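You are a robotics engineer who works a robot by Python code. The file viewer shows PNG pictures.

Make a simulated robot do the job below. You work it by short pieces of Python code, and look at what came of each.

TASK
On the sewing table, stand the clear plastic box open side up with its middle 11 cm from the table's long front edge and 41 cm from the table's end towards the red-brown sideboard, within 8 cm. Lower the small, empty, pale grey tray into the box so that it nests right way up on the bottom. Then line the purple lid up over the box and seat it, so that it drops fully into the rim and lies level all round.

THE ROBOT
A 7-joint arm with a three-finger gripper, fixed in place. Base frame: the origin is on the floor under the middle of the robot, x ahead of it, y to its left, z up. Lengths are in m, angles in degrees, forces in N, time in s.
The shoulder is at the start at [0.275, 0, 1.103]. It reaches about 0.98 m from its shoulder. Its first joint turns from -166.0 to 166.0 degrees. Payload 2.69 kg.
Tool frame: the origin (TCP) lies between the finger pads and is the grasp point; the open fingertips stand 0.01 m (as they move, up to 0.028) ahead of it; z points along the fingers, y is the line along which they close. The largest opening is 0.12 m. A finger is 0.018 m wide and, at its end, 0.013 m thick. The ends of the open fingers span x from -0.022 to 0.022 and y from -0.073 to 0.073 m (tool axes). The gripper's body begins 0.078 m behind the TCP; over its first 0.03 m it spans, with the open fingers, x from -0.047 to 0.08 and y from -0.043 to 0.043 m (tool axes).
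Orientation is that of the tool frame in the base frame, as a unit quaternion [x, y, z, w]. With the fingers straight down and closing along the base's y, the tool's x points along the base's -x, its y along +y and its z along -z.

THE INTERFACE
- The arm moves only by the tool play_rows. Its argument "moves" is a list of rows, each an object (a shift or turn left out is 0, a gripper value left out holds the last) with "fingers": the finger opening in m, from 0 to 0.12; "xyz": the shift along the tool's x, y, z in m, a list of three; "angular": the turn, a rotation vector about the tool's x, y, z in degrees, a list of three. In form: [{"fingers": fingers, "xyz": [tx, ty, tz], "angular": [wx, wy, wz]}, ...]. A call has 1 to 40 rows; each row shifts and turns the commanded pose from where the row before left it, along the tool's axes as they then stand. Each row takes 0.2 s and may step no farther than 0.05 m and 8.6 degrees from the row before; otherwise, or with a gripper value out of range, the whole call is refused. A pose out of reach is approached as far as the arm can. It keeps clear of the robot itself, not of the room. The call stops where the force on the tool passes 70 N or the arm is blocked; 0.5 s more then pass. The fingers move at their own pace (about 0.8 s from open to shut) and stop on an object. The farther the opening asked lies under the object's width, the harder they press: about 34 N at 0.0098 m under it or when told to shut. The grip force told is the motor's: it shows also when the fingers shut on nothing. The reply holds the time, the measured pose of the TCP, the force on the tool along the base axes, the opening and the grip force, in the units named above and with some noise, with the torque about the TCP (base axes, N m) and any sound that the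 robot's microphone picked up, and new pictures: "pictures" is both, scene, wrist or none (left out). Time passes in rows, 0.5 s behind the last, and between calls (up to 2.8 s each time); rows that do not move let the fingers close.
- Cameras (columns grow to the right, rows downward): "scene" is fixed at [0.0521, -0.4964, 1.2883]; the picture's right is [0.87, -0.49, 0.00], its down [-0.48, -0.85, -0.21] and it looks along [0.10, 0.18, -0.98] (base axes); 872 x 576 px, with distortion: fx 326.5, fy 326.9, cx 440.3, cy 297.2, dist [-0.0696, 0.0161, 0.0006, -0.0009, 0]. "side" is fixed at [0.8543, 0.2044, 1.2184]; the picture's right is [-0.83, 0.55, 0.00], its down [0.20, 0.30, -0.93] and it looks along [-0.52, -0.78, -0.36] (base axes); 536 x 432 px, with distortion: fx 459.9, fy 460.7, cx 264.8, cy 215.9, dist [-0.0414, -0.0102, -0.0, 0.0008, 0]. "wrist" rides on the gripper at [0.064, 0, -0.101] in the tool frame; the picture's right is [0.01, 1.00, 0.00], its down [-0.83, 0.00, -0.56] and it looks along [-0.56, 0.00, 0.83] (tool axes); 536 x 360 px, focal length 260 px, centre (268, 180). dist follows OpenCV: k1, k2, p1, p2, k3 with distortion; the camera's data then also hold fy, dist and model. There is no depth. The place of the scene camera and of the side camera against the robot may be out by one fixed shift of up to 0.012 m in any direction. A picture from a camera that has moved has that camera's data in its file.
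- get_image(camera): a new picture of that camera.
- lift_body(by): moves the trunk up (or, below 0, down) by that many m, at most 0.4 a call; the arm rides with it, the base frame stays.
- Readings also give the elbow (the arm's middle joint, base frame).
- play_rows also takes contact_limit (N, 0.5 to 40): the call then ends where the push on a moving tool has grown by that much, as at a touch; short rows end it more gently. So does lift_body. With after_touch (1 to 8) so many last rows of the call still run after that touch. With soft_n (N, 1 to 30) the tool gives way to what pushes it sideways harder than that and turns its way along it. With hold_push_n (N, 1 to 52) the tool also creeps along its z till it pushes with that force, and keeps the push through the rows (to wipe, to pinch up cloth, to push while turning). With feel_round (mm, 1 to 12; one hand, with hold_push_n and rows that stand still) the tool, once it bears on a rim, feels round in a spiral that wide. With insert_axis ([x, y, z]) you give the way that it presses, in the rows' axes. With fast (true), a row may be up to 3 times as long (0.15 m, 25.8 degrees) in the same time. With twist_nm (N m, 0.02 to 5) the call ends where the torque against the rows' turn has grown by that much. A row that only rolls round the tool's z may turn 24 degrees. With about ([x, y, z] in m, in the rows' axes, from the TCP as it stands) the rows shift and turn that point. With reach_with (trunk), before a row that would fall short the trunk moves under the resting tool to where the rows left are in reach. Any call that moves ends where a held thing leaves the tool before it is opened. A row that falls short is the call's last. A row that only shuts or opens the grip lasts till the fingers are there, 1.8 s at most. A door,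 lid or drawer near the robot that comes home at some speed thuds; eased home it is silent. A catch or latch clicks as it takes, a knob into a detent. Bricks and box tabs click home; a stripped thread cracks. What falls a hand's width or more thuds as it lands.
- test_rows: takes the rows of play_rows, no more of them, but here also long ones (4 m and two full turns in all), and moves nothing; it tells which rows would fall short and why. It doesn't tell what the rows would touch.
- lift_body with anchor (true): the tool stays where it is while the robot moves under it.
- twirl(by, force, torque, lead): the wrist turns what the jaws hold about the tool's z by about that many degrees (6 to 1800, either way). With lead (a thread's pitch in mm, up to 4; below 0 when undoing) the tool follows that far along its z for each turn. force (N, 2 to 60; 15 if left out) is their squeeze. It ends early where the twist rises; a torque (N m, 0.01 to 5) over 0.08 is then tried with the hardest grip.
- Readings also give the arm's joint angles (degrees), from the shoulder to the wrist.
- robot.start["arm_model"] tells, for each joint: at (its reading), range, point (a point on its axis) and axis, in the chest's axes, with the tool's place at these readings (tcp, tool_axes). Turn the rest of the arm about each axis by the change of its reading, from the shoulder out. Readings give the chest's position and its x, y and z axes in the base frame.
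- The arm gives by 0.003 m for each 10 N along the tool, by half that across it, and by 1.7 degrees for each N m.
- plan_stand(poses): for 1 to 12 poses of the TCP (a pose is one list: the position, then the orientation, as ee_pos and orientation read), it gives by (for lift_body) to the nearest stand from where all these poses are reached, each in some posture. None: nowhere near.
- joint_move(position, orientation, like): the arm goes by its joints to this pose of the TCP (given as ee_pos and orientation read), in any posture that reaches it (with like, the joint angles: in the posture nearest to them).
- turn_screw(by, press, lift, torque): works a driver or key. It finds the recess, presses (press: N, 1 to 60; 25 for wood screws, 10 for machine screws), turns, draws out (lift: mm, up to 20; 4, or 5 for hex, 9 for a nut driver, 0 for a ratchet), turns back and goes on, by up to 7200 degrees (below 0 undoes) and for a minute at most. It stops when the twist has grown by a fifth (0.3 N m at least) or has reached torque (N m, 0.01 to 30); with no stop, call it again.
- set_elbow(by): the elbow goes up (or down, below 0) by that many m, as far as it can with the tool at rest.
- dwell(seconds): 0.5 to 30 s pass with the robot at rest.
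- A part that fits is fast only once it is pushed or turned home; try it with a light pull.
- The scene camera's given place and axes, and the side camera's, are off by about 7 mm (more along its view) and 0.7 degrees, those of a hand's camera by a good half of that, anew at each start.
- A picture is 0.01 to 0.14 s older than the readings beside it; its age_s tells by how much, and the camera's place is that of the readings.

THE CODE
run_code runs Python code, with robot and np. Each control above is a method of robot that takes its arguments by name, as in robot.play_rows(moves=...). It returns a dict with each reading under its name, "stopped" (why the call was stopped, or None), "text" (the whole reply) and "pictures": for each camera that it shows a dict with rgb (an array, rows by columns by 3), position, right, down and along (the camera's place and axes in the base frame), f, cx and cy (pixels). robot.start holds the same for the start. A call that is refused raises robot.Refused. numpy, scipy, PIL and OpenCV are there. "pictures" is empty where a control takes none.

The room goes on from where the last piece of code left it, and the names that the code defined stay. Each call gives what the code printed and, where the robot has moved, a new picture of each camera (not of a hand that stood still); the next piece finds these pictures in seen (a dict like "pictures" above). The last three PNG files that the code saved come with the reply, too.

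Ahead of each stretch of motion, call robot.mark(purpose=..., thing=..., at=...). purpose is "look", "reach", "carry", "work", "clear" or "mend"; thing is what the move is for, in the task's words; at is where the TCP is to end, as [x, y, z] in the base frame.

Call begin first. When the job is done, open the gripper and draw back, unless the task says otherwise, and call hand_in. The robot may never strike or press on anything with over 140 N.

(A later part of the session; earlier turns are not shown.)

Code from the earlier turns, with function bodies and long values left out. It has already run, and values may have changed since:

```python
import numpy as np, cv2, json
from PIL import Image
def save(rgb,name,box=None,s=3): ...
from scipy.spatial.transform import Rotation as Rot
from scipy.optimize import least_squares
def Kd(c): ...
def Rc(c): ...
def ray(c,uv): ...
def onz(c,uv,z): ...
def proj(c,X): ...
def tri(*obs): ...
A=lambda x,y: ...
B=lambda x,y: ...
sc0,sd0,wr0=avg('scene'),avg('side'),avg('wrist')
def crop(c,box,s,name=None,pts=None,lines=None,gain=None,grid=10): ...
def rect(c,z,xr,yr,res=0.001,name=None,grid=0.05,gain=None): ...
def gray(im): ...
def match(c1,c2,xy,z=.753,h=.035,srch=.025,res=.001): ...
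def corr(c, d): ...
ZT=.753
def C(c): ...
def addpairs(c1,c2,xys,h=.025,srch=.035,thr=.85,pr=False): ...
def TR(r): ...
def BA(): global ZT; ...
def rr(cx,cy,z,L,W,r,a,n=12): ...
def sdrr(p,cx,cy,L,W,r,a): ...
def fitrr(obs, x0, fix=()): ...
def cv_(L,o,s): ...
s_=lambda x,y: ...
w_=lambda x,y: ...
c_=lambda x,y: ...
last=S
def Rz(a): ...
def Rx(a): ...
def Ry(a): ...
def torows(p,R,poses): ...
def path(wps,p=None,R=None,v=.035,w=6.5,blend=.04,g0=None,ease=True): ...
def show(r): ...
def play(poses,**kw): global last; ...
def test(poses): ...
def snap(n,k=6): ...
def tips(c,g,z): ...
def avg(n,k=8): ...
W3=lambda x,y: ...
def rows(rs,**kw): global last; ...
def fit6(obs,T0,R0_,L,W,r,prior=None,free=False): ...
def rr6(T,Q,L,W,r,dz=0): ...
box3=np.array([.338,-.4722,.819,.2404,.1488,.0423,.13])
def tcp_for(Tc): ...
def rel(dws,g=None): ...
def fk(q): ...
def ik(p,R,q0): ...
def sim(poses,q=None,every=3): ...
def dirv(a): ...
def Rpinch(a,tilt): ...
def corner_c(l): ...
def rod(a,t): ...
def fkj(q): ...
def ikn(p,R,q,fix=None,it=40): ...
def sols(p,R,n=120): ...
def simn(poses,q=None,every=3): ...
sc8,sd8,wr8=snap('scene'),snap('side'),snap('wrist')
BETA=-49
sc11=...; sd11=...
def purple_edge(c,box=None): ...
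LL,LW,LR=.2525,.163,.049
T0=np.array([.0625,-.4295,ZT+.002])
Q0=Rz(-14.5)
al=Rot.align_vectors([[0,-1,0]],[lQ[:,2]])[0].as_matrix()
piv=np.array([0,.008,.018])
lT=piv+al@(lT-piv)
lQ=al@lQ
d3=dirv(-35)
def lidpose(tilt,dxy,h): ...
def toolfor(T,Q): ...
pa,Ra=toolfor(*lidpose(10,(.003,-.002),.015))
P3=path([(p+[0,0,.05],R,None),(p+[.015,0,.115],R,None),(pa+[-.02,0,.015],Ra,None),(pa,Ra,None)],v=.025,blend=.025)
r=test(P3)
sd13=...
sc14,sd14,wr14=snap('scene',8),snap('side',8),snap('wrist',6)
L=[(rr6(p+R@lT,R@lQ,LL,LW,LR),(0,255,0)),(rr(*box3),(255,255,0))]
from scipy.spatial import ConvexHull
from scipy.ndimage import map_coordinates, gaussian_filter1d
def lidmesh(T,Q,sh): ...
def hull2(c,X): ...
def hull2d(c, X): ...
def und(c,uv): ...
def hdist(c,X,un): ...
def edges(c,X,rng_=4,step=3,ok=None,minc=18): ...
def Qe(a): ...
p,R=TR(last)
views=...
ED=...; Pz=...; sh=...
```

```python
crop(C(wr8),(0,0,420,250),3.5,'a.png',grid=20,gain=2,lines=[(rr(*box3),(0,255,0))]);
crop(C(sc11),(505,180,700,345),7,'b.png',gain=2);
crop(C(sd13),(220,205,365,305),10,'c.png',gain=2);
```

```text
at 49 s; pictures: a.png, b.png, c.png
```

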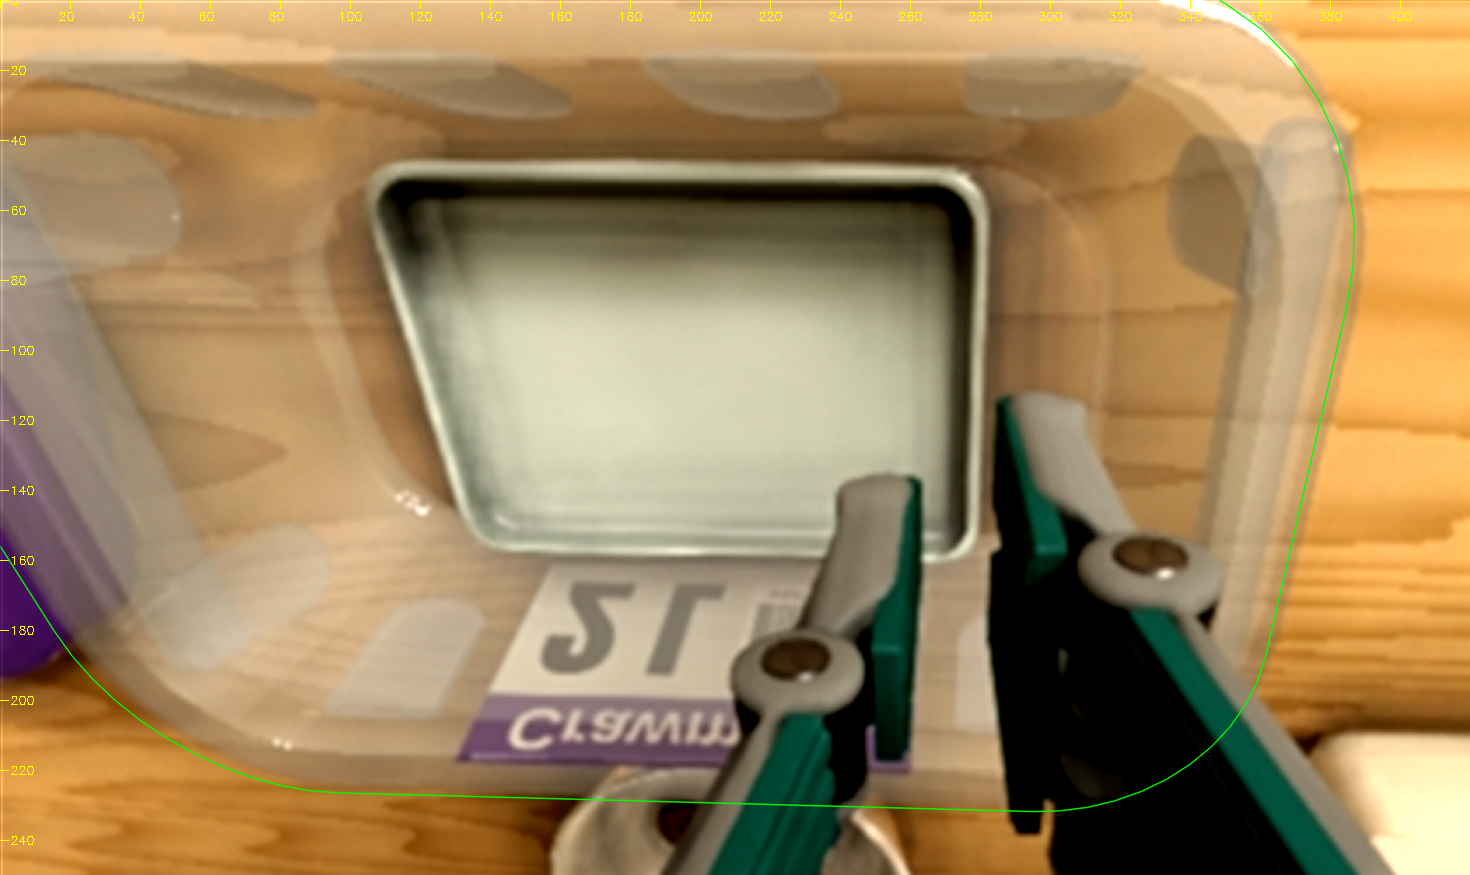

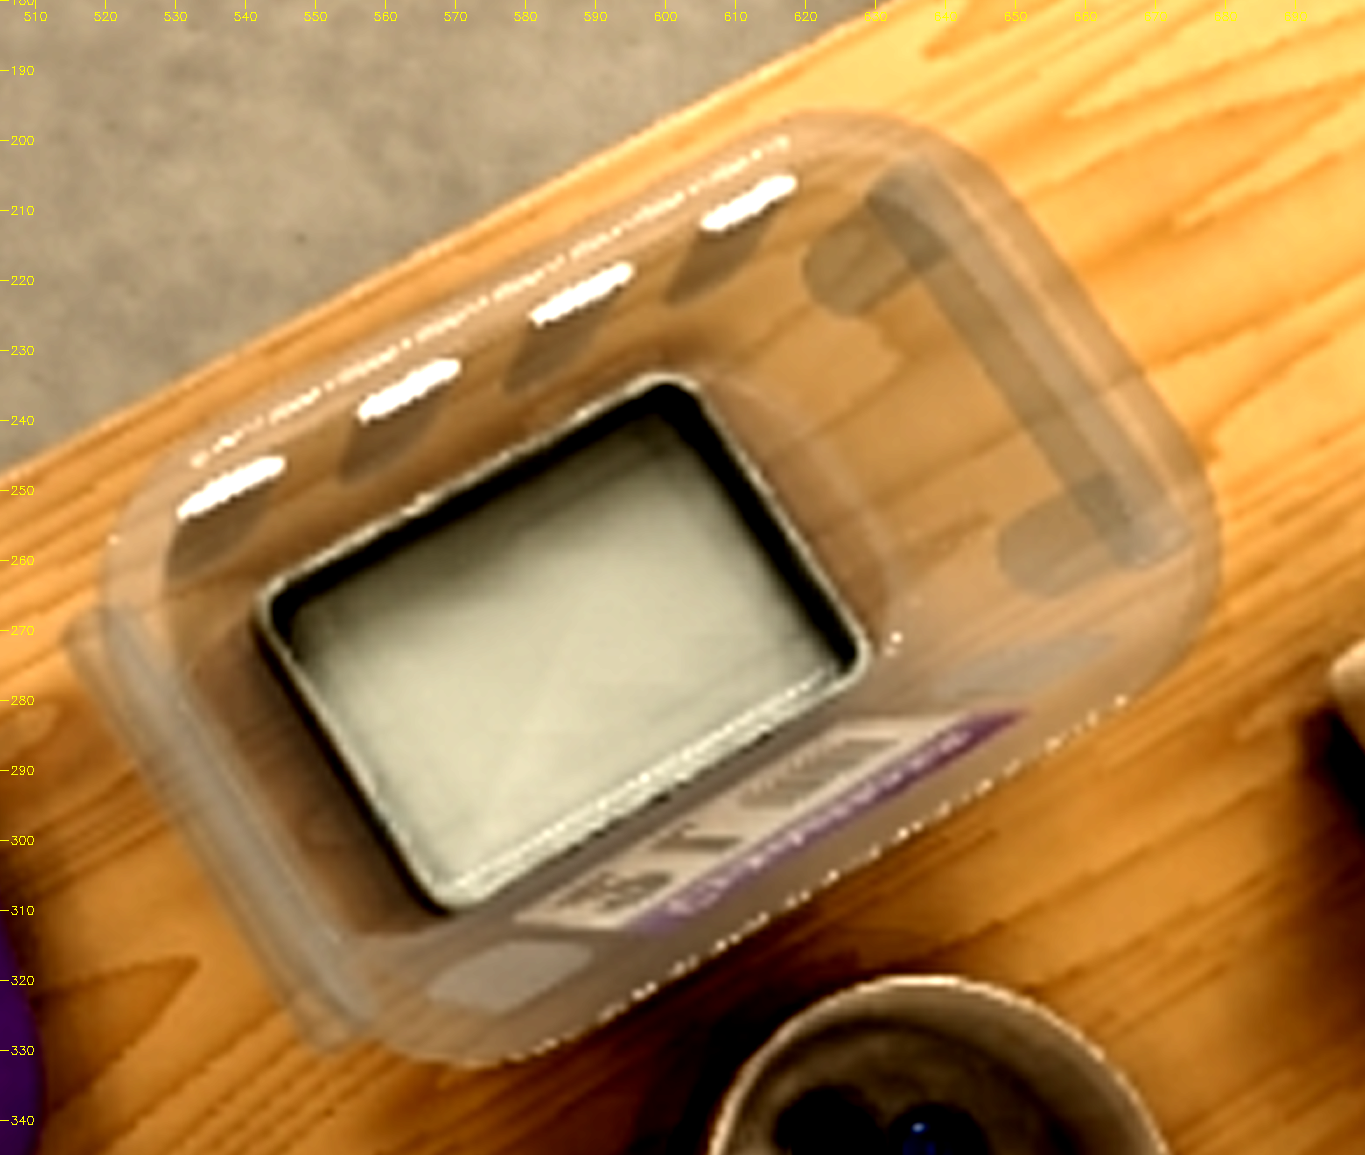

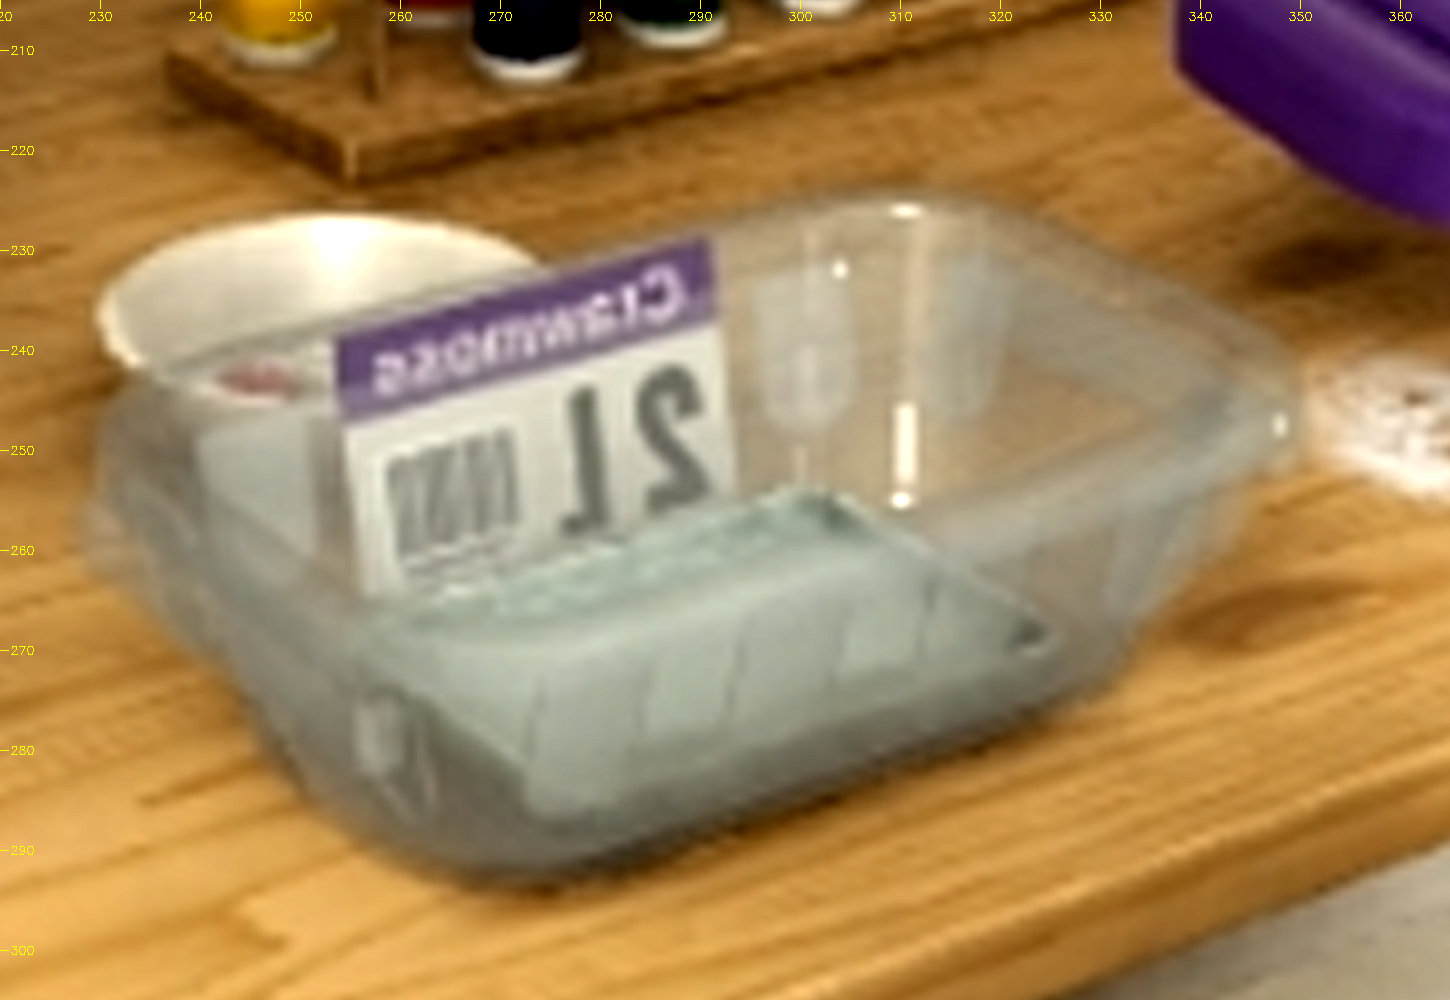

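```python
def rimmesh(x):
    cx,cy,z,L,W,r,a,lip=x
    return np.vstack([rr(cx,cy,z-lip,L,W,r,a,10)[:-1],rr(cx,cy,z-.001,L,W,r,a,10)[:-1],rr(cx,cy,z,L-.002,W-.002,r-.001,a,10)[:-1]])
bx=np.array([.339,-.4722,.8195,.239,.149,.044,.1,.006])
e_sc=edges(C(sc11),rimmesh(bx),rng_=2,step=2,ok=lambda u:not(u[0]<561 and u[1]>263),minc=5)
e_sd=np.array(cv_([(97,440),(120,390),(220,345),(500,275),(760,205),(880,187),(990,207),(1130,275),(1250,335),(1292,385),(430,697),(520,703),(600,690),(800,622),(1000,562),(1180,492)],(220,205),10))
ob=[(C(sc11),und(C(sc11),e_sc)),(C(sd13),und(C(sd13),e_sd))]
s=least_squares(lambda x:np.concatenate([hdist(c,rimmesh(x),u) for c,u in ob]),bx,loss='soft_l1',f_scale=.4,x_scale=[.001]*6+[.5,.001]); bx=s.x
print(bx,np.sqrt(np.mean(s.fun**2)),len(e_sc))
def drawpts(im,uv,o,s,col):
    for u in uv: cv2.circle(im,(int((u[0]-o[0])*s),int((u[1]-o[1])*s)),2,col,-1)
    return im
def drawhull(im,c,X,o,s,col=(0,255,0)):
    cv2.polylines(im,[((hull2(c,X)-o)*s*16).astype(np.int32)],True,col,1,cv2.LINE_AA,4); return im
im=crop(C(sc11),(505,180,700,345),6,gain=1.5); drawpts(im,e_sc,(505,180),6,(255,0,0)); drawhull(im,C(sc11),rimmesh(bx),(505,180),6); Image.fromarray(im).save('a.png')
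X=lidmesh(Pz['14'][:3],Qe(Pz['14'][3:]),sh)
im=crop(C(sc14),(480,165,720,350),5.5,gain=1.3); drawpts(im,ED['14'][0][1],(480,165),5.5,(255,0,0)); drawhull(im,C(sc14),X,(480,165),5.5); Image.fromarray(im).save('b.png')
im=crop(C(sd14),(210,170,400,305),7,gain=1.3); drawpts(im,ED['14'][1][1],(210,170),7,(255,0,0)); drawhull(im,C(sd14),X,(210,170),7); drawhull(im,C(sd14),rimmesh(bx),(210,170),7,(255,255,0)); Image.fromarray(im).save('c.png')
```

```text
[ 0.3385 -0.4727  0.8202  0.2402  0.1499  0.0444  0.1304  0.0103] 0.3663958325901622 138
at 49 s; pictures: a.png, b.png, c.png
```

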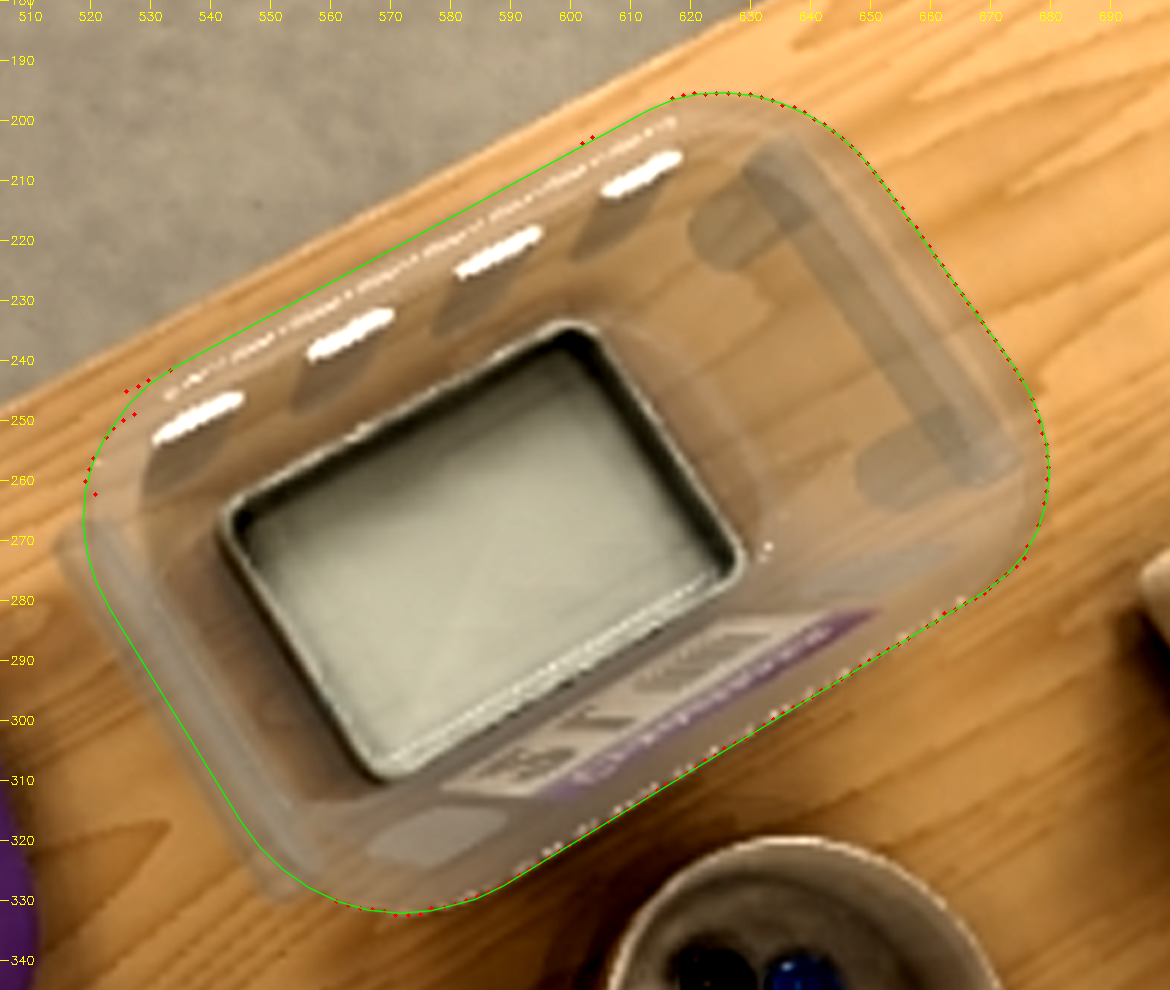

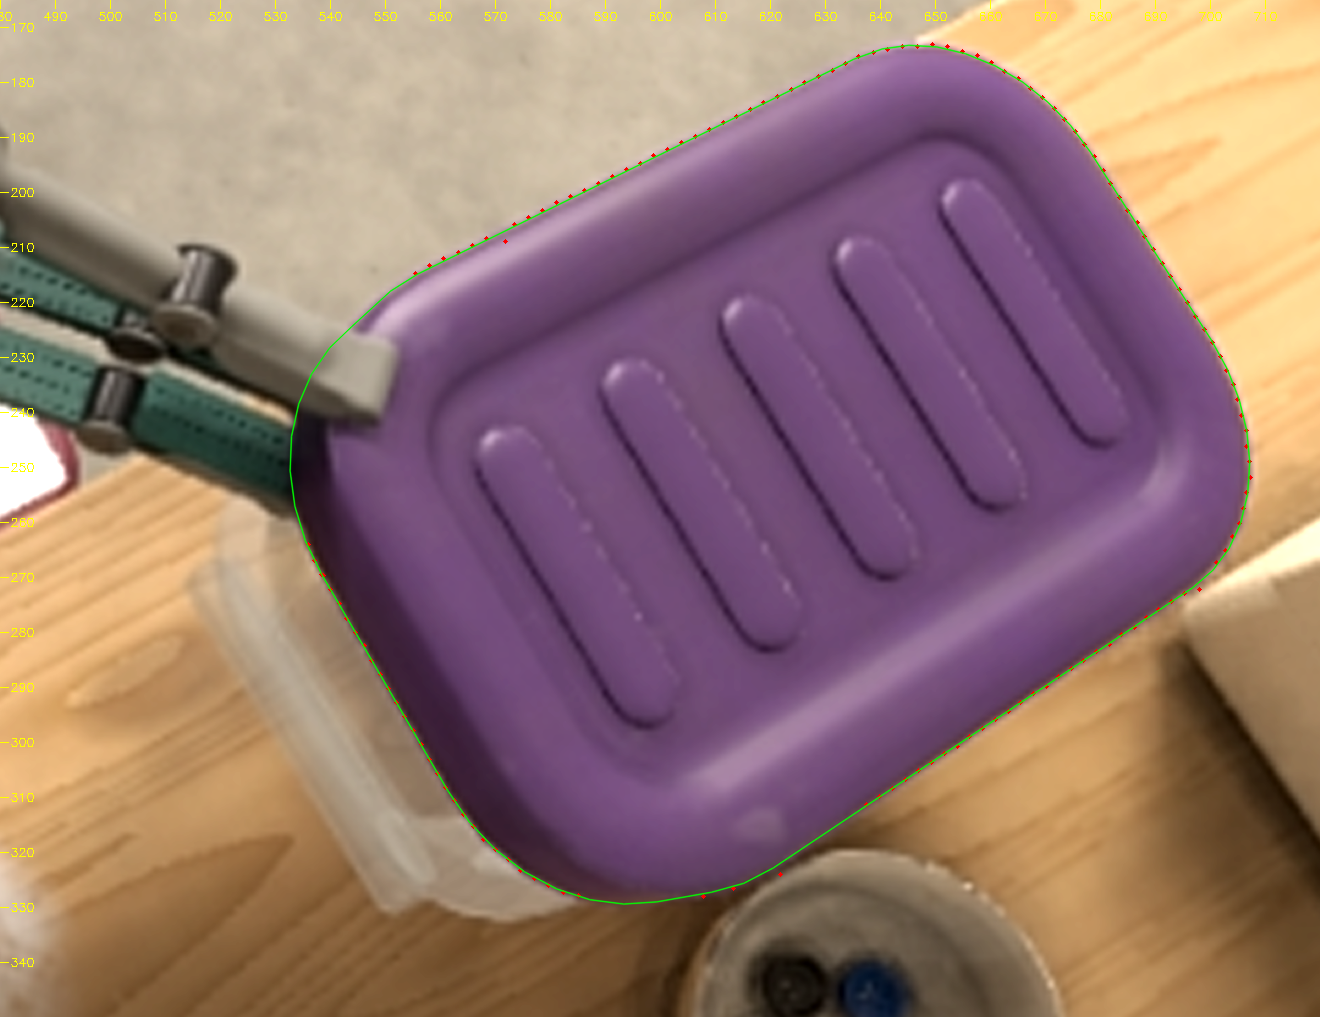

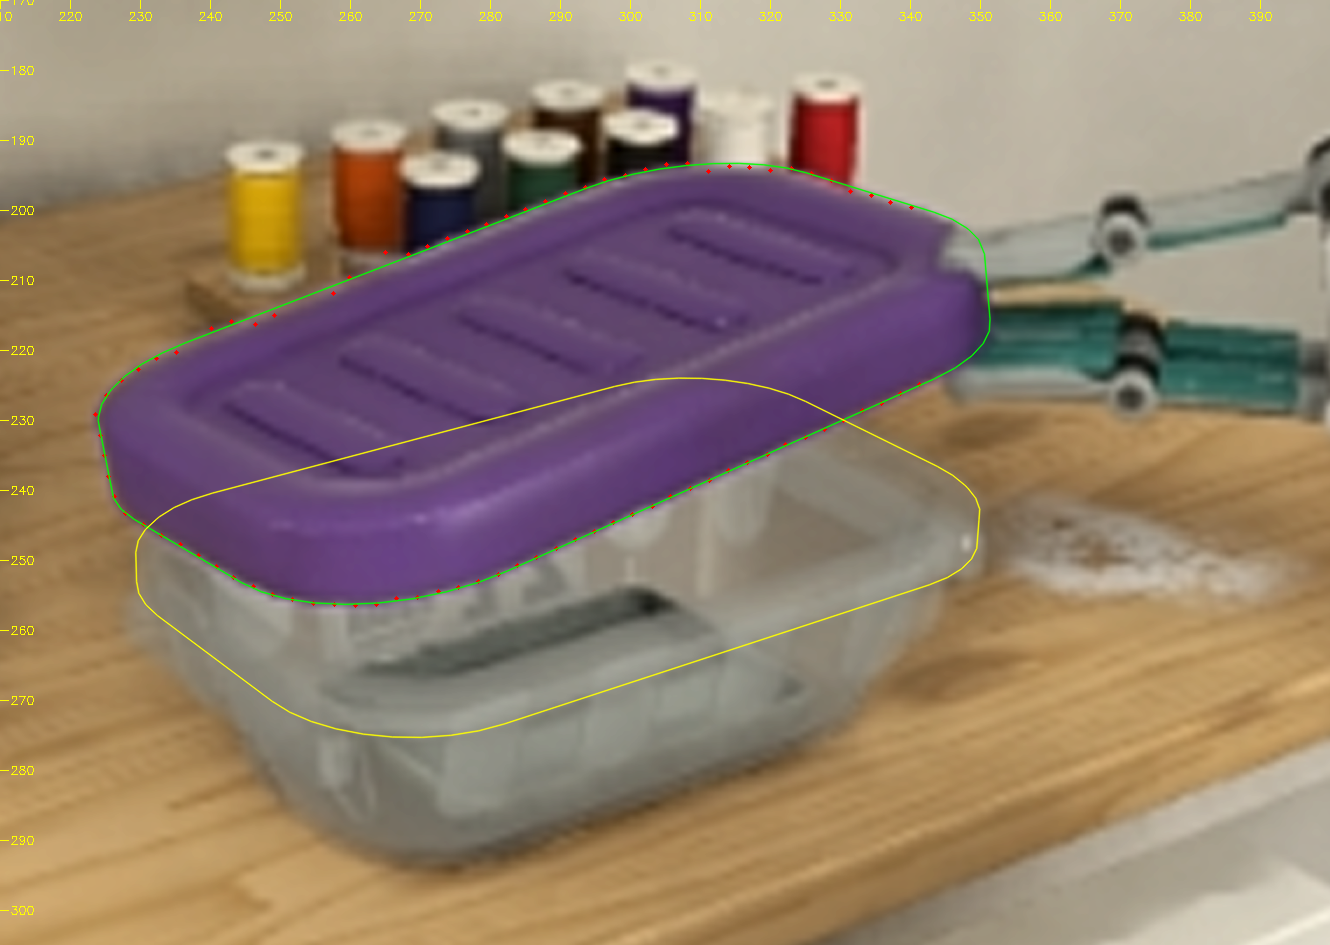

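```python
LL,LW,LR=sh[:3]
fc=np.array([LL/2-LR,-(LW/2-LR),0])+LR*d3
nc=np.array([-(LL/2-LR),LW/2-LR,0])-LR*dirv(BETA)
def lidpose(tilt,dxy,h,B=None):
    B=bx if B is None else B
    Q=Rot.from_rotvec(np.radians(tilt)*np.cross([0,0,1],d3)).as_matrix()@Rz(B[6])
    F=np.array([B[0]+dxy[0],B[1]+dxy[1],B[2]+h])+Rz(B[6])@fc
    return F-Q@fc,Q
p,R=TR(last); Tl,Ql=Pz['14'][:3],Qe(Pz['14'][3:])
lT=R.T@(Tl-p); lQ=R.T@Ql; print(lT,'near corner in tool',lT+lQ@nc)
print('far corner now',Tl+Ql@fc-(bx[:3]+fc))
seq=[(9,(.003,-.002),.014),(9,(.0035,-.002),.006),(9,(.0035,-.002),.001),(9,(.0035,-.002),-.003),(8.6,(.0025,-.0012),-.006),(8,(.001,-.0005),-.009),(7.5,(0,0),-.011)]
PS=[(*toolfor(*lidpose(*a)),None) for a in seq]
T_,Q_=lidpose(*seq[-1]); print('near corner z',(T_+Q_@nc)[2])
robot.mark(purpose='work',thing='purple lid',at=PS[-1][0].tolist())
play(PS,contact_limit=2)
def lidfit(scn,sdn,P0,oks=(None,None),its=3):
    P0=np.array(P0,float)
    for it in range(its):
        X=lidmesh(P0[:3],Qe(P0[3:]),sh); E_=[(C(c),edges(C(c),X,ok=ok,rng_=4 if it==0 else 2)) for c,ok in zip((scn,sdn),oks)]
        U=[(c,und(c,e)) for c,e in E_]
        s=least_squares(lambda x:np.concatenate([hdist(c,lidmesh(x[:3],Qe(x[3:]),sh),u) for c,u in U]),P0,loss='soft_l1',f_scale=.4,x_scale=[.001]*3+[.5]*3); P0=s.x
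    print('lid',P0,'rms',np.sqrt(np.mean(s.fun**2)).round(2),[len(e) for c,e in E_]); return P0
def look(tag,P0=None,oks=None):
    global scn,sdn,wrn,Pl
    scn,sdn,wrn=snap('scene',8),snap('side',8),snap('wrist',5)
    p,R=TR(last)
    if P0 is None: P0=np.r_[p+R@lT,Rot.from_matrix(R@lQ).as_euler('ZYX',degrees=True)]
    if oks is None:
        u1=proj(C(scn),p+R@[0,0,.01])[0]; u2=proj(C(sdn),p+R@[0,0,.01])[0]
        oks=(lambda u:np.linalg.norm(u-u1)>20,lambda u:np.linalg.norm(u-u2)>12)
    Pl=lidfit(scn,sdn,P0,oks); T_,Q_=Pl[:3],Qe(Pl[3:])
    print('far corner off',T_+Q_@fc-(bx[:3]+Rz(bx[6])@fc),'near corner off',T_+Q_@nc-(bx[:3]+Rz(bx[6])@nc),'near corner in tool',R.T@(T_+Q_@nc-p))
    X=lidmesh(T_,Q_,sh)
    im=crop(C(sdn),(210,185,400,305),7,gain=1.5); drawhull(im,C(sdn),X,(210,185),7); Image.fromarray(im).save('c.png')
    crop(C(scn),(480,165,720,350),5,'b.png',gain=1.3,lines=[(rr(*bx[:7]),(255,255,0))])
    crop(C(wrn),(200,0,440,260),4.5,'a.png',grid=20,gain=1.6,lines=[(rr(*bx[:7]),(255,255,0))])
look('15')
```

```text
[-0.0372  0.0064  0.1351] near corner in tool [-0.0003  0.009   0.0144]
far corner now [0.0032 0.0002 0.0212]
near corner z 0.8423155681471401
{'stopped': None, 'ee_pos': [0.2237, -0.3977, 0.8534], 'orientation': [-0.275, 0.707, -0.612, 0.221], 'ft_force': [0.0, -0.3, -1.2], 'moment': [0.03, 0.16, 0.0], 'finger_gap': 0.0159, 'gripper_force': 33.8, 'joint angles': [128.4, 65.3, -4.1, 132.9, -80.1, -87.8, -108.7], 'elbow': [0.0435, -0.289, 1.2323]}
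["joints allow a turn about the tool's z of: [280.0, -60.0]"]
lid [ 0.3397 -0.4739  0.8252  0.9866  5.9875  4.691 ] rms 0.38 [131, 85]
far corner off [ 0.0009  0.0007 -0.0117] near corner off [ 0.0013 -0.003   0.0216] near corner in tool [0.0006 0.0093 0.016 ]
at 51 s; pictures: scene, wrist, side, c.png, b.png, a.png
```

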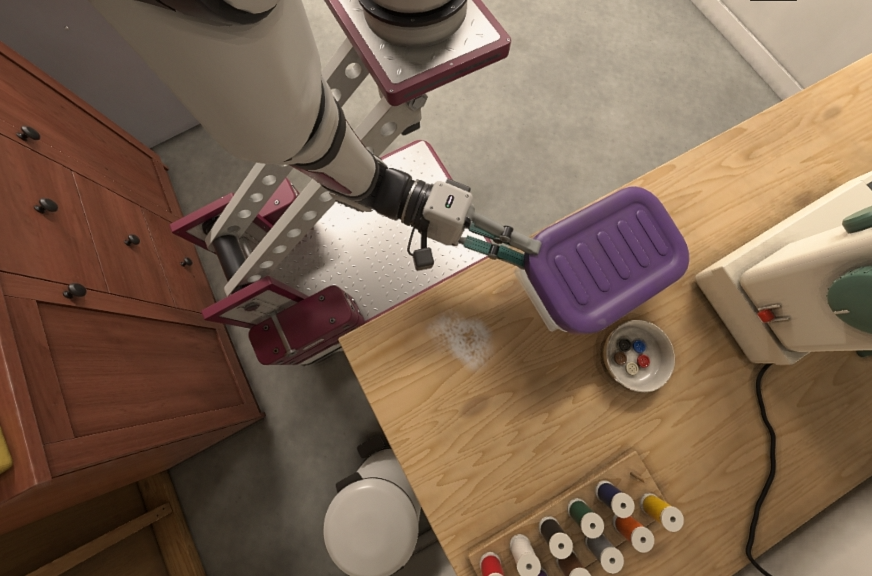

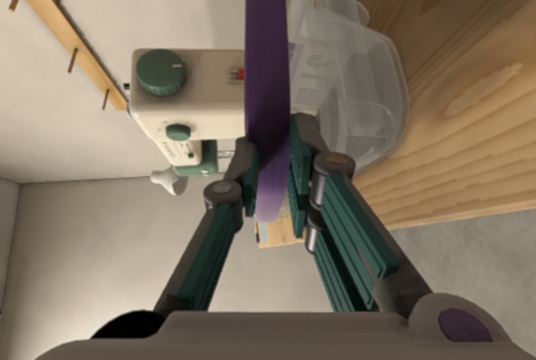

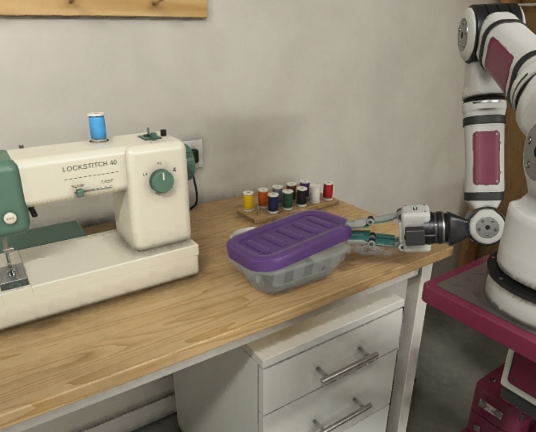

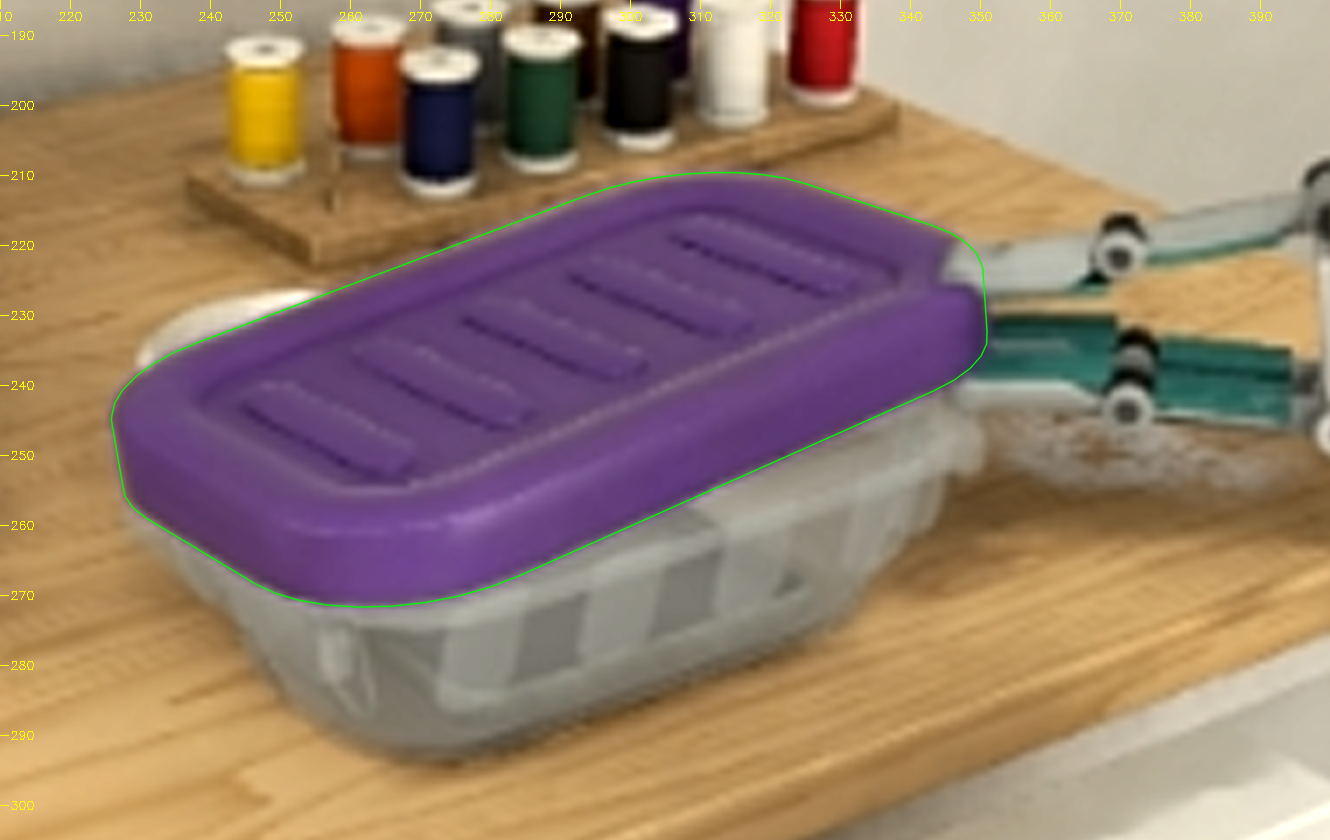

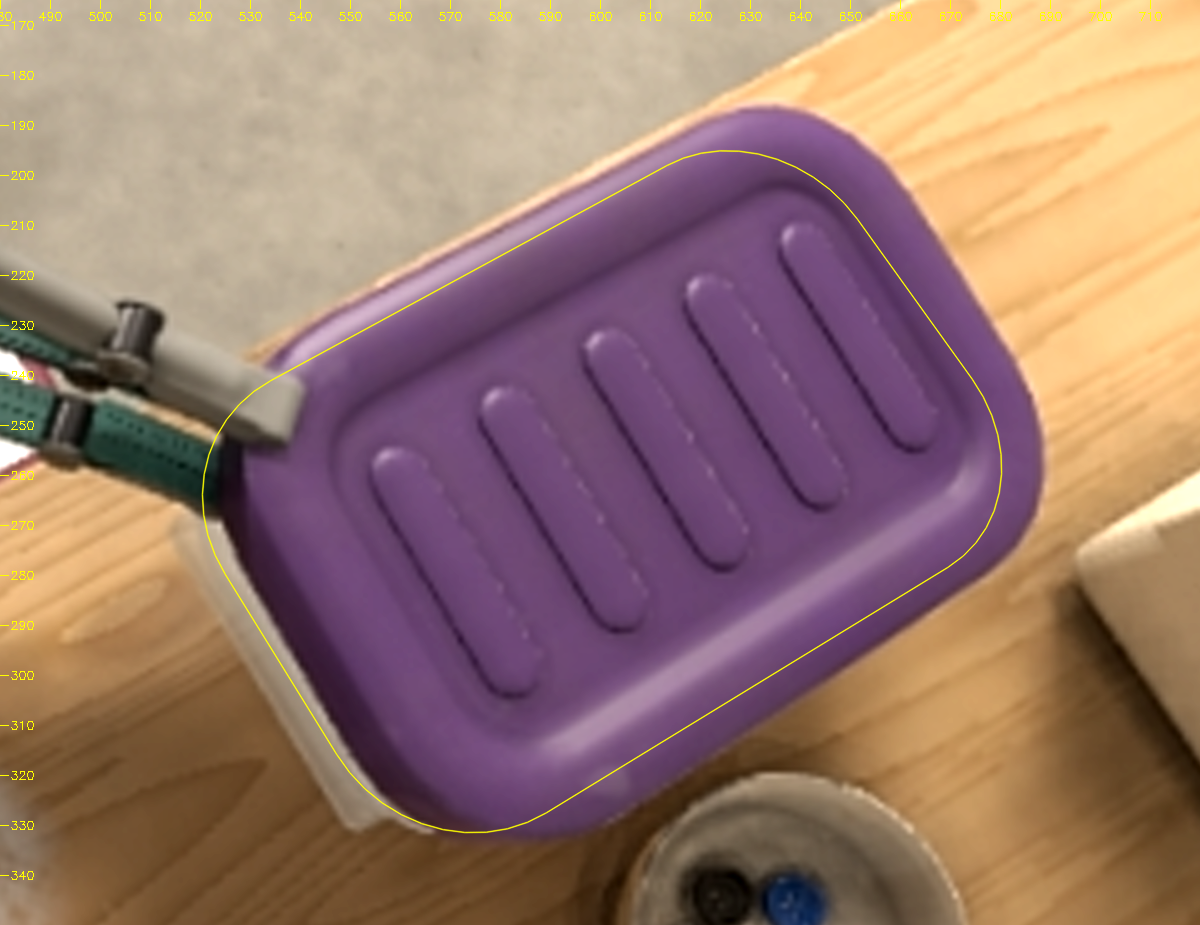

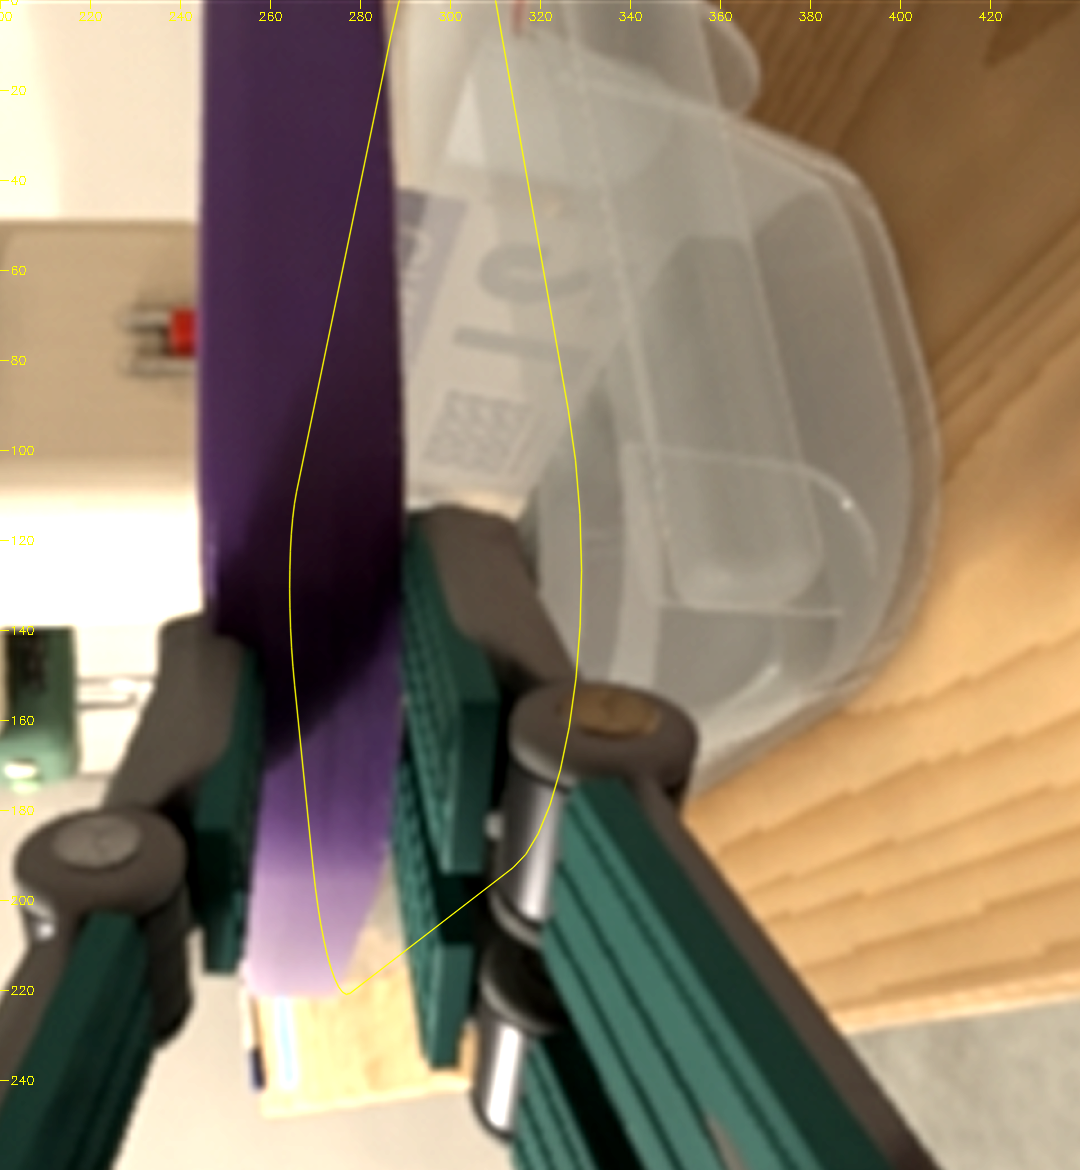

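```python
print('handle',onz(C(sc11),(513.8,270.5),.803)-bx[:3],onz(C(sc11),(551,330),.803)-bx[:3])
p,R=TR(last); Tl,Ql=Pl[:3],Qe(Pl[3:])
lT=R.T@(Tl-p); lQ=R.T@Ql
p1,R1=toolfor(*lidpose(7.4,(-.0008,.0012),-.0135))
print(p1-p,np.degrees(Rot.from_matrix(R1@R.T).as_rotvec()))
back=-dirv(-53)
play([((p+p1)/2,R1,None),(p1,R1,None),(p1,R1,None)],contact_limit=2.5)
if not last['stopped']:
    zt=TR(last)[1][:,2]; bk=back+[0,0,-zt[2]]
    rows(rel([[0,0,.001],[0,0,.002],[0,0,.001],[0,0,0]],.024)+rel([bk*.003,bk*.003,bk*.001],.024))
look('16',P0=Pl)
```

```text
handle [-0.1214  0.0527 -0.0172] [-0.1204 -0.0522 -0.0172]
[-0.0003  0.0031 -0.0025] [-0.4152  0.0541 -0.5866]
{'stopped': None, 'ee_pos': [0.2231, -0.3938, 0.8492], 'orientation': [-0.27, 0.707, -0.617, 0.216], 'ft_force': [1.0, -1.3, -0.5], 'moment': [0.08, 0.07, -0.02], 'finger_gap': 0.0159, 'gripper_force': 33.1, 'joint angles': [128.9, 66.3, -3.9, 133.2, -79.8, -88.7, -110.3], 'elbow': [0.0383, -0.289, 1.2263]}
["joints allow a turn about the tool's z of: [280.0, -60.0]"]
{'stopped': None, 'ee_pos': [0.2188, -0.3879, 0.8547], 'orientation': [-0.27, 0.707, -0.617, 0.216], 'ft_force': [0.6, -0.5, -0.1], 'moment': [0.01, 0.0, -0.01], 'finger_gap': 0.0236, 'gripper_force': 0.2, 'joint angles': [130.0, 65.6, -4.1, 133.9, -80.9, -88.3, -110.3], 'elbow': [0.0336, -0.2847, 1.2337]}
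["joints allow a turn about the tool's z of: [280.0, -60.0]"]
lid [ 0.338  -0.4727  0.8213  0.2665  5.9701  5.9634] rms 0.37 [126, 88]
far corner off [-0.0017  0.0006 -0.0169] near corner off [ 0.0006 -0.0006  0.0191] near corner in tool [0.0018 0.012  0.0247]
at 53 s; pictures: scene, wrist, side, c.png, b.png, a.png
```

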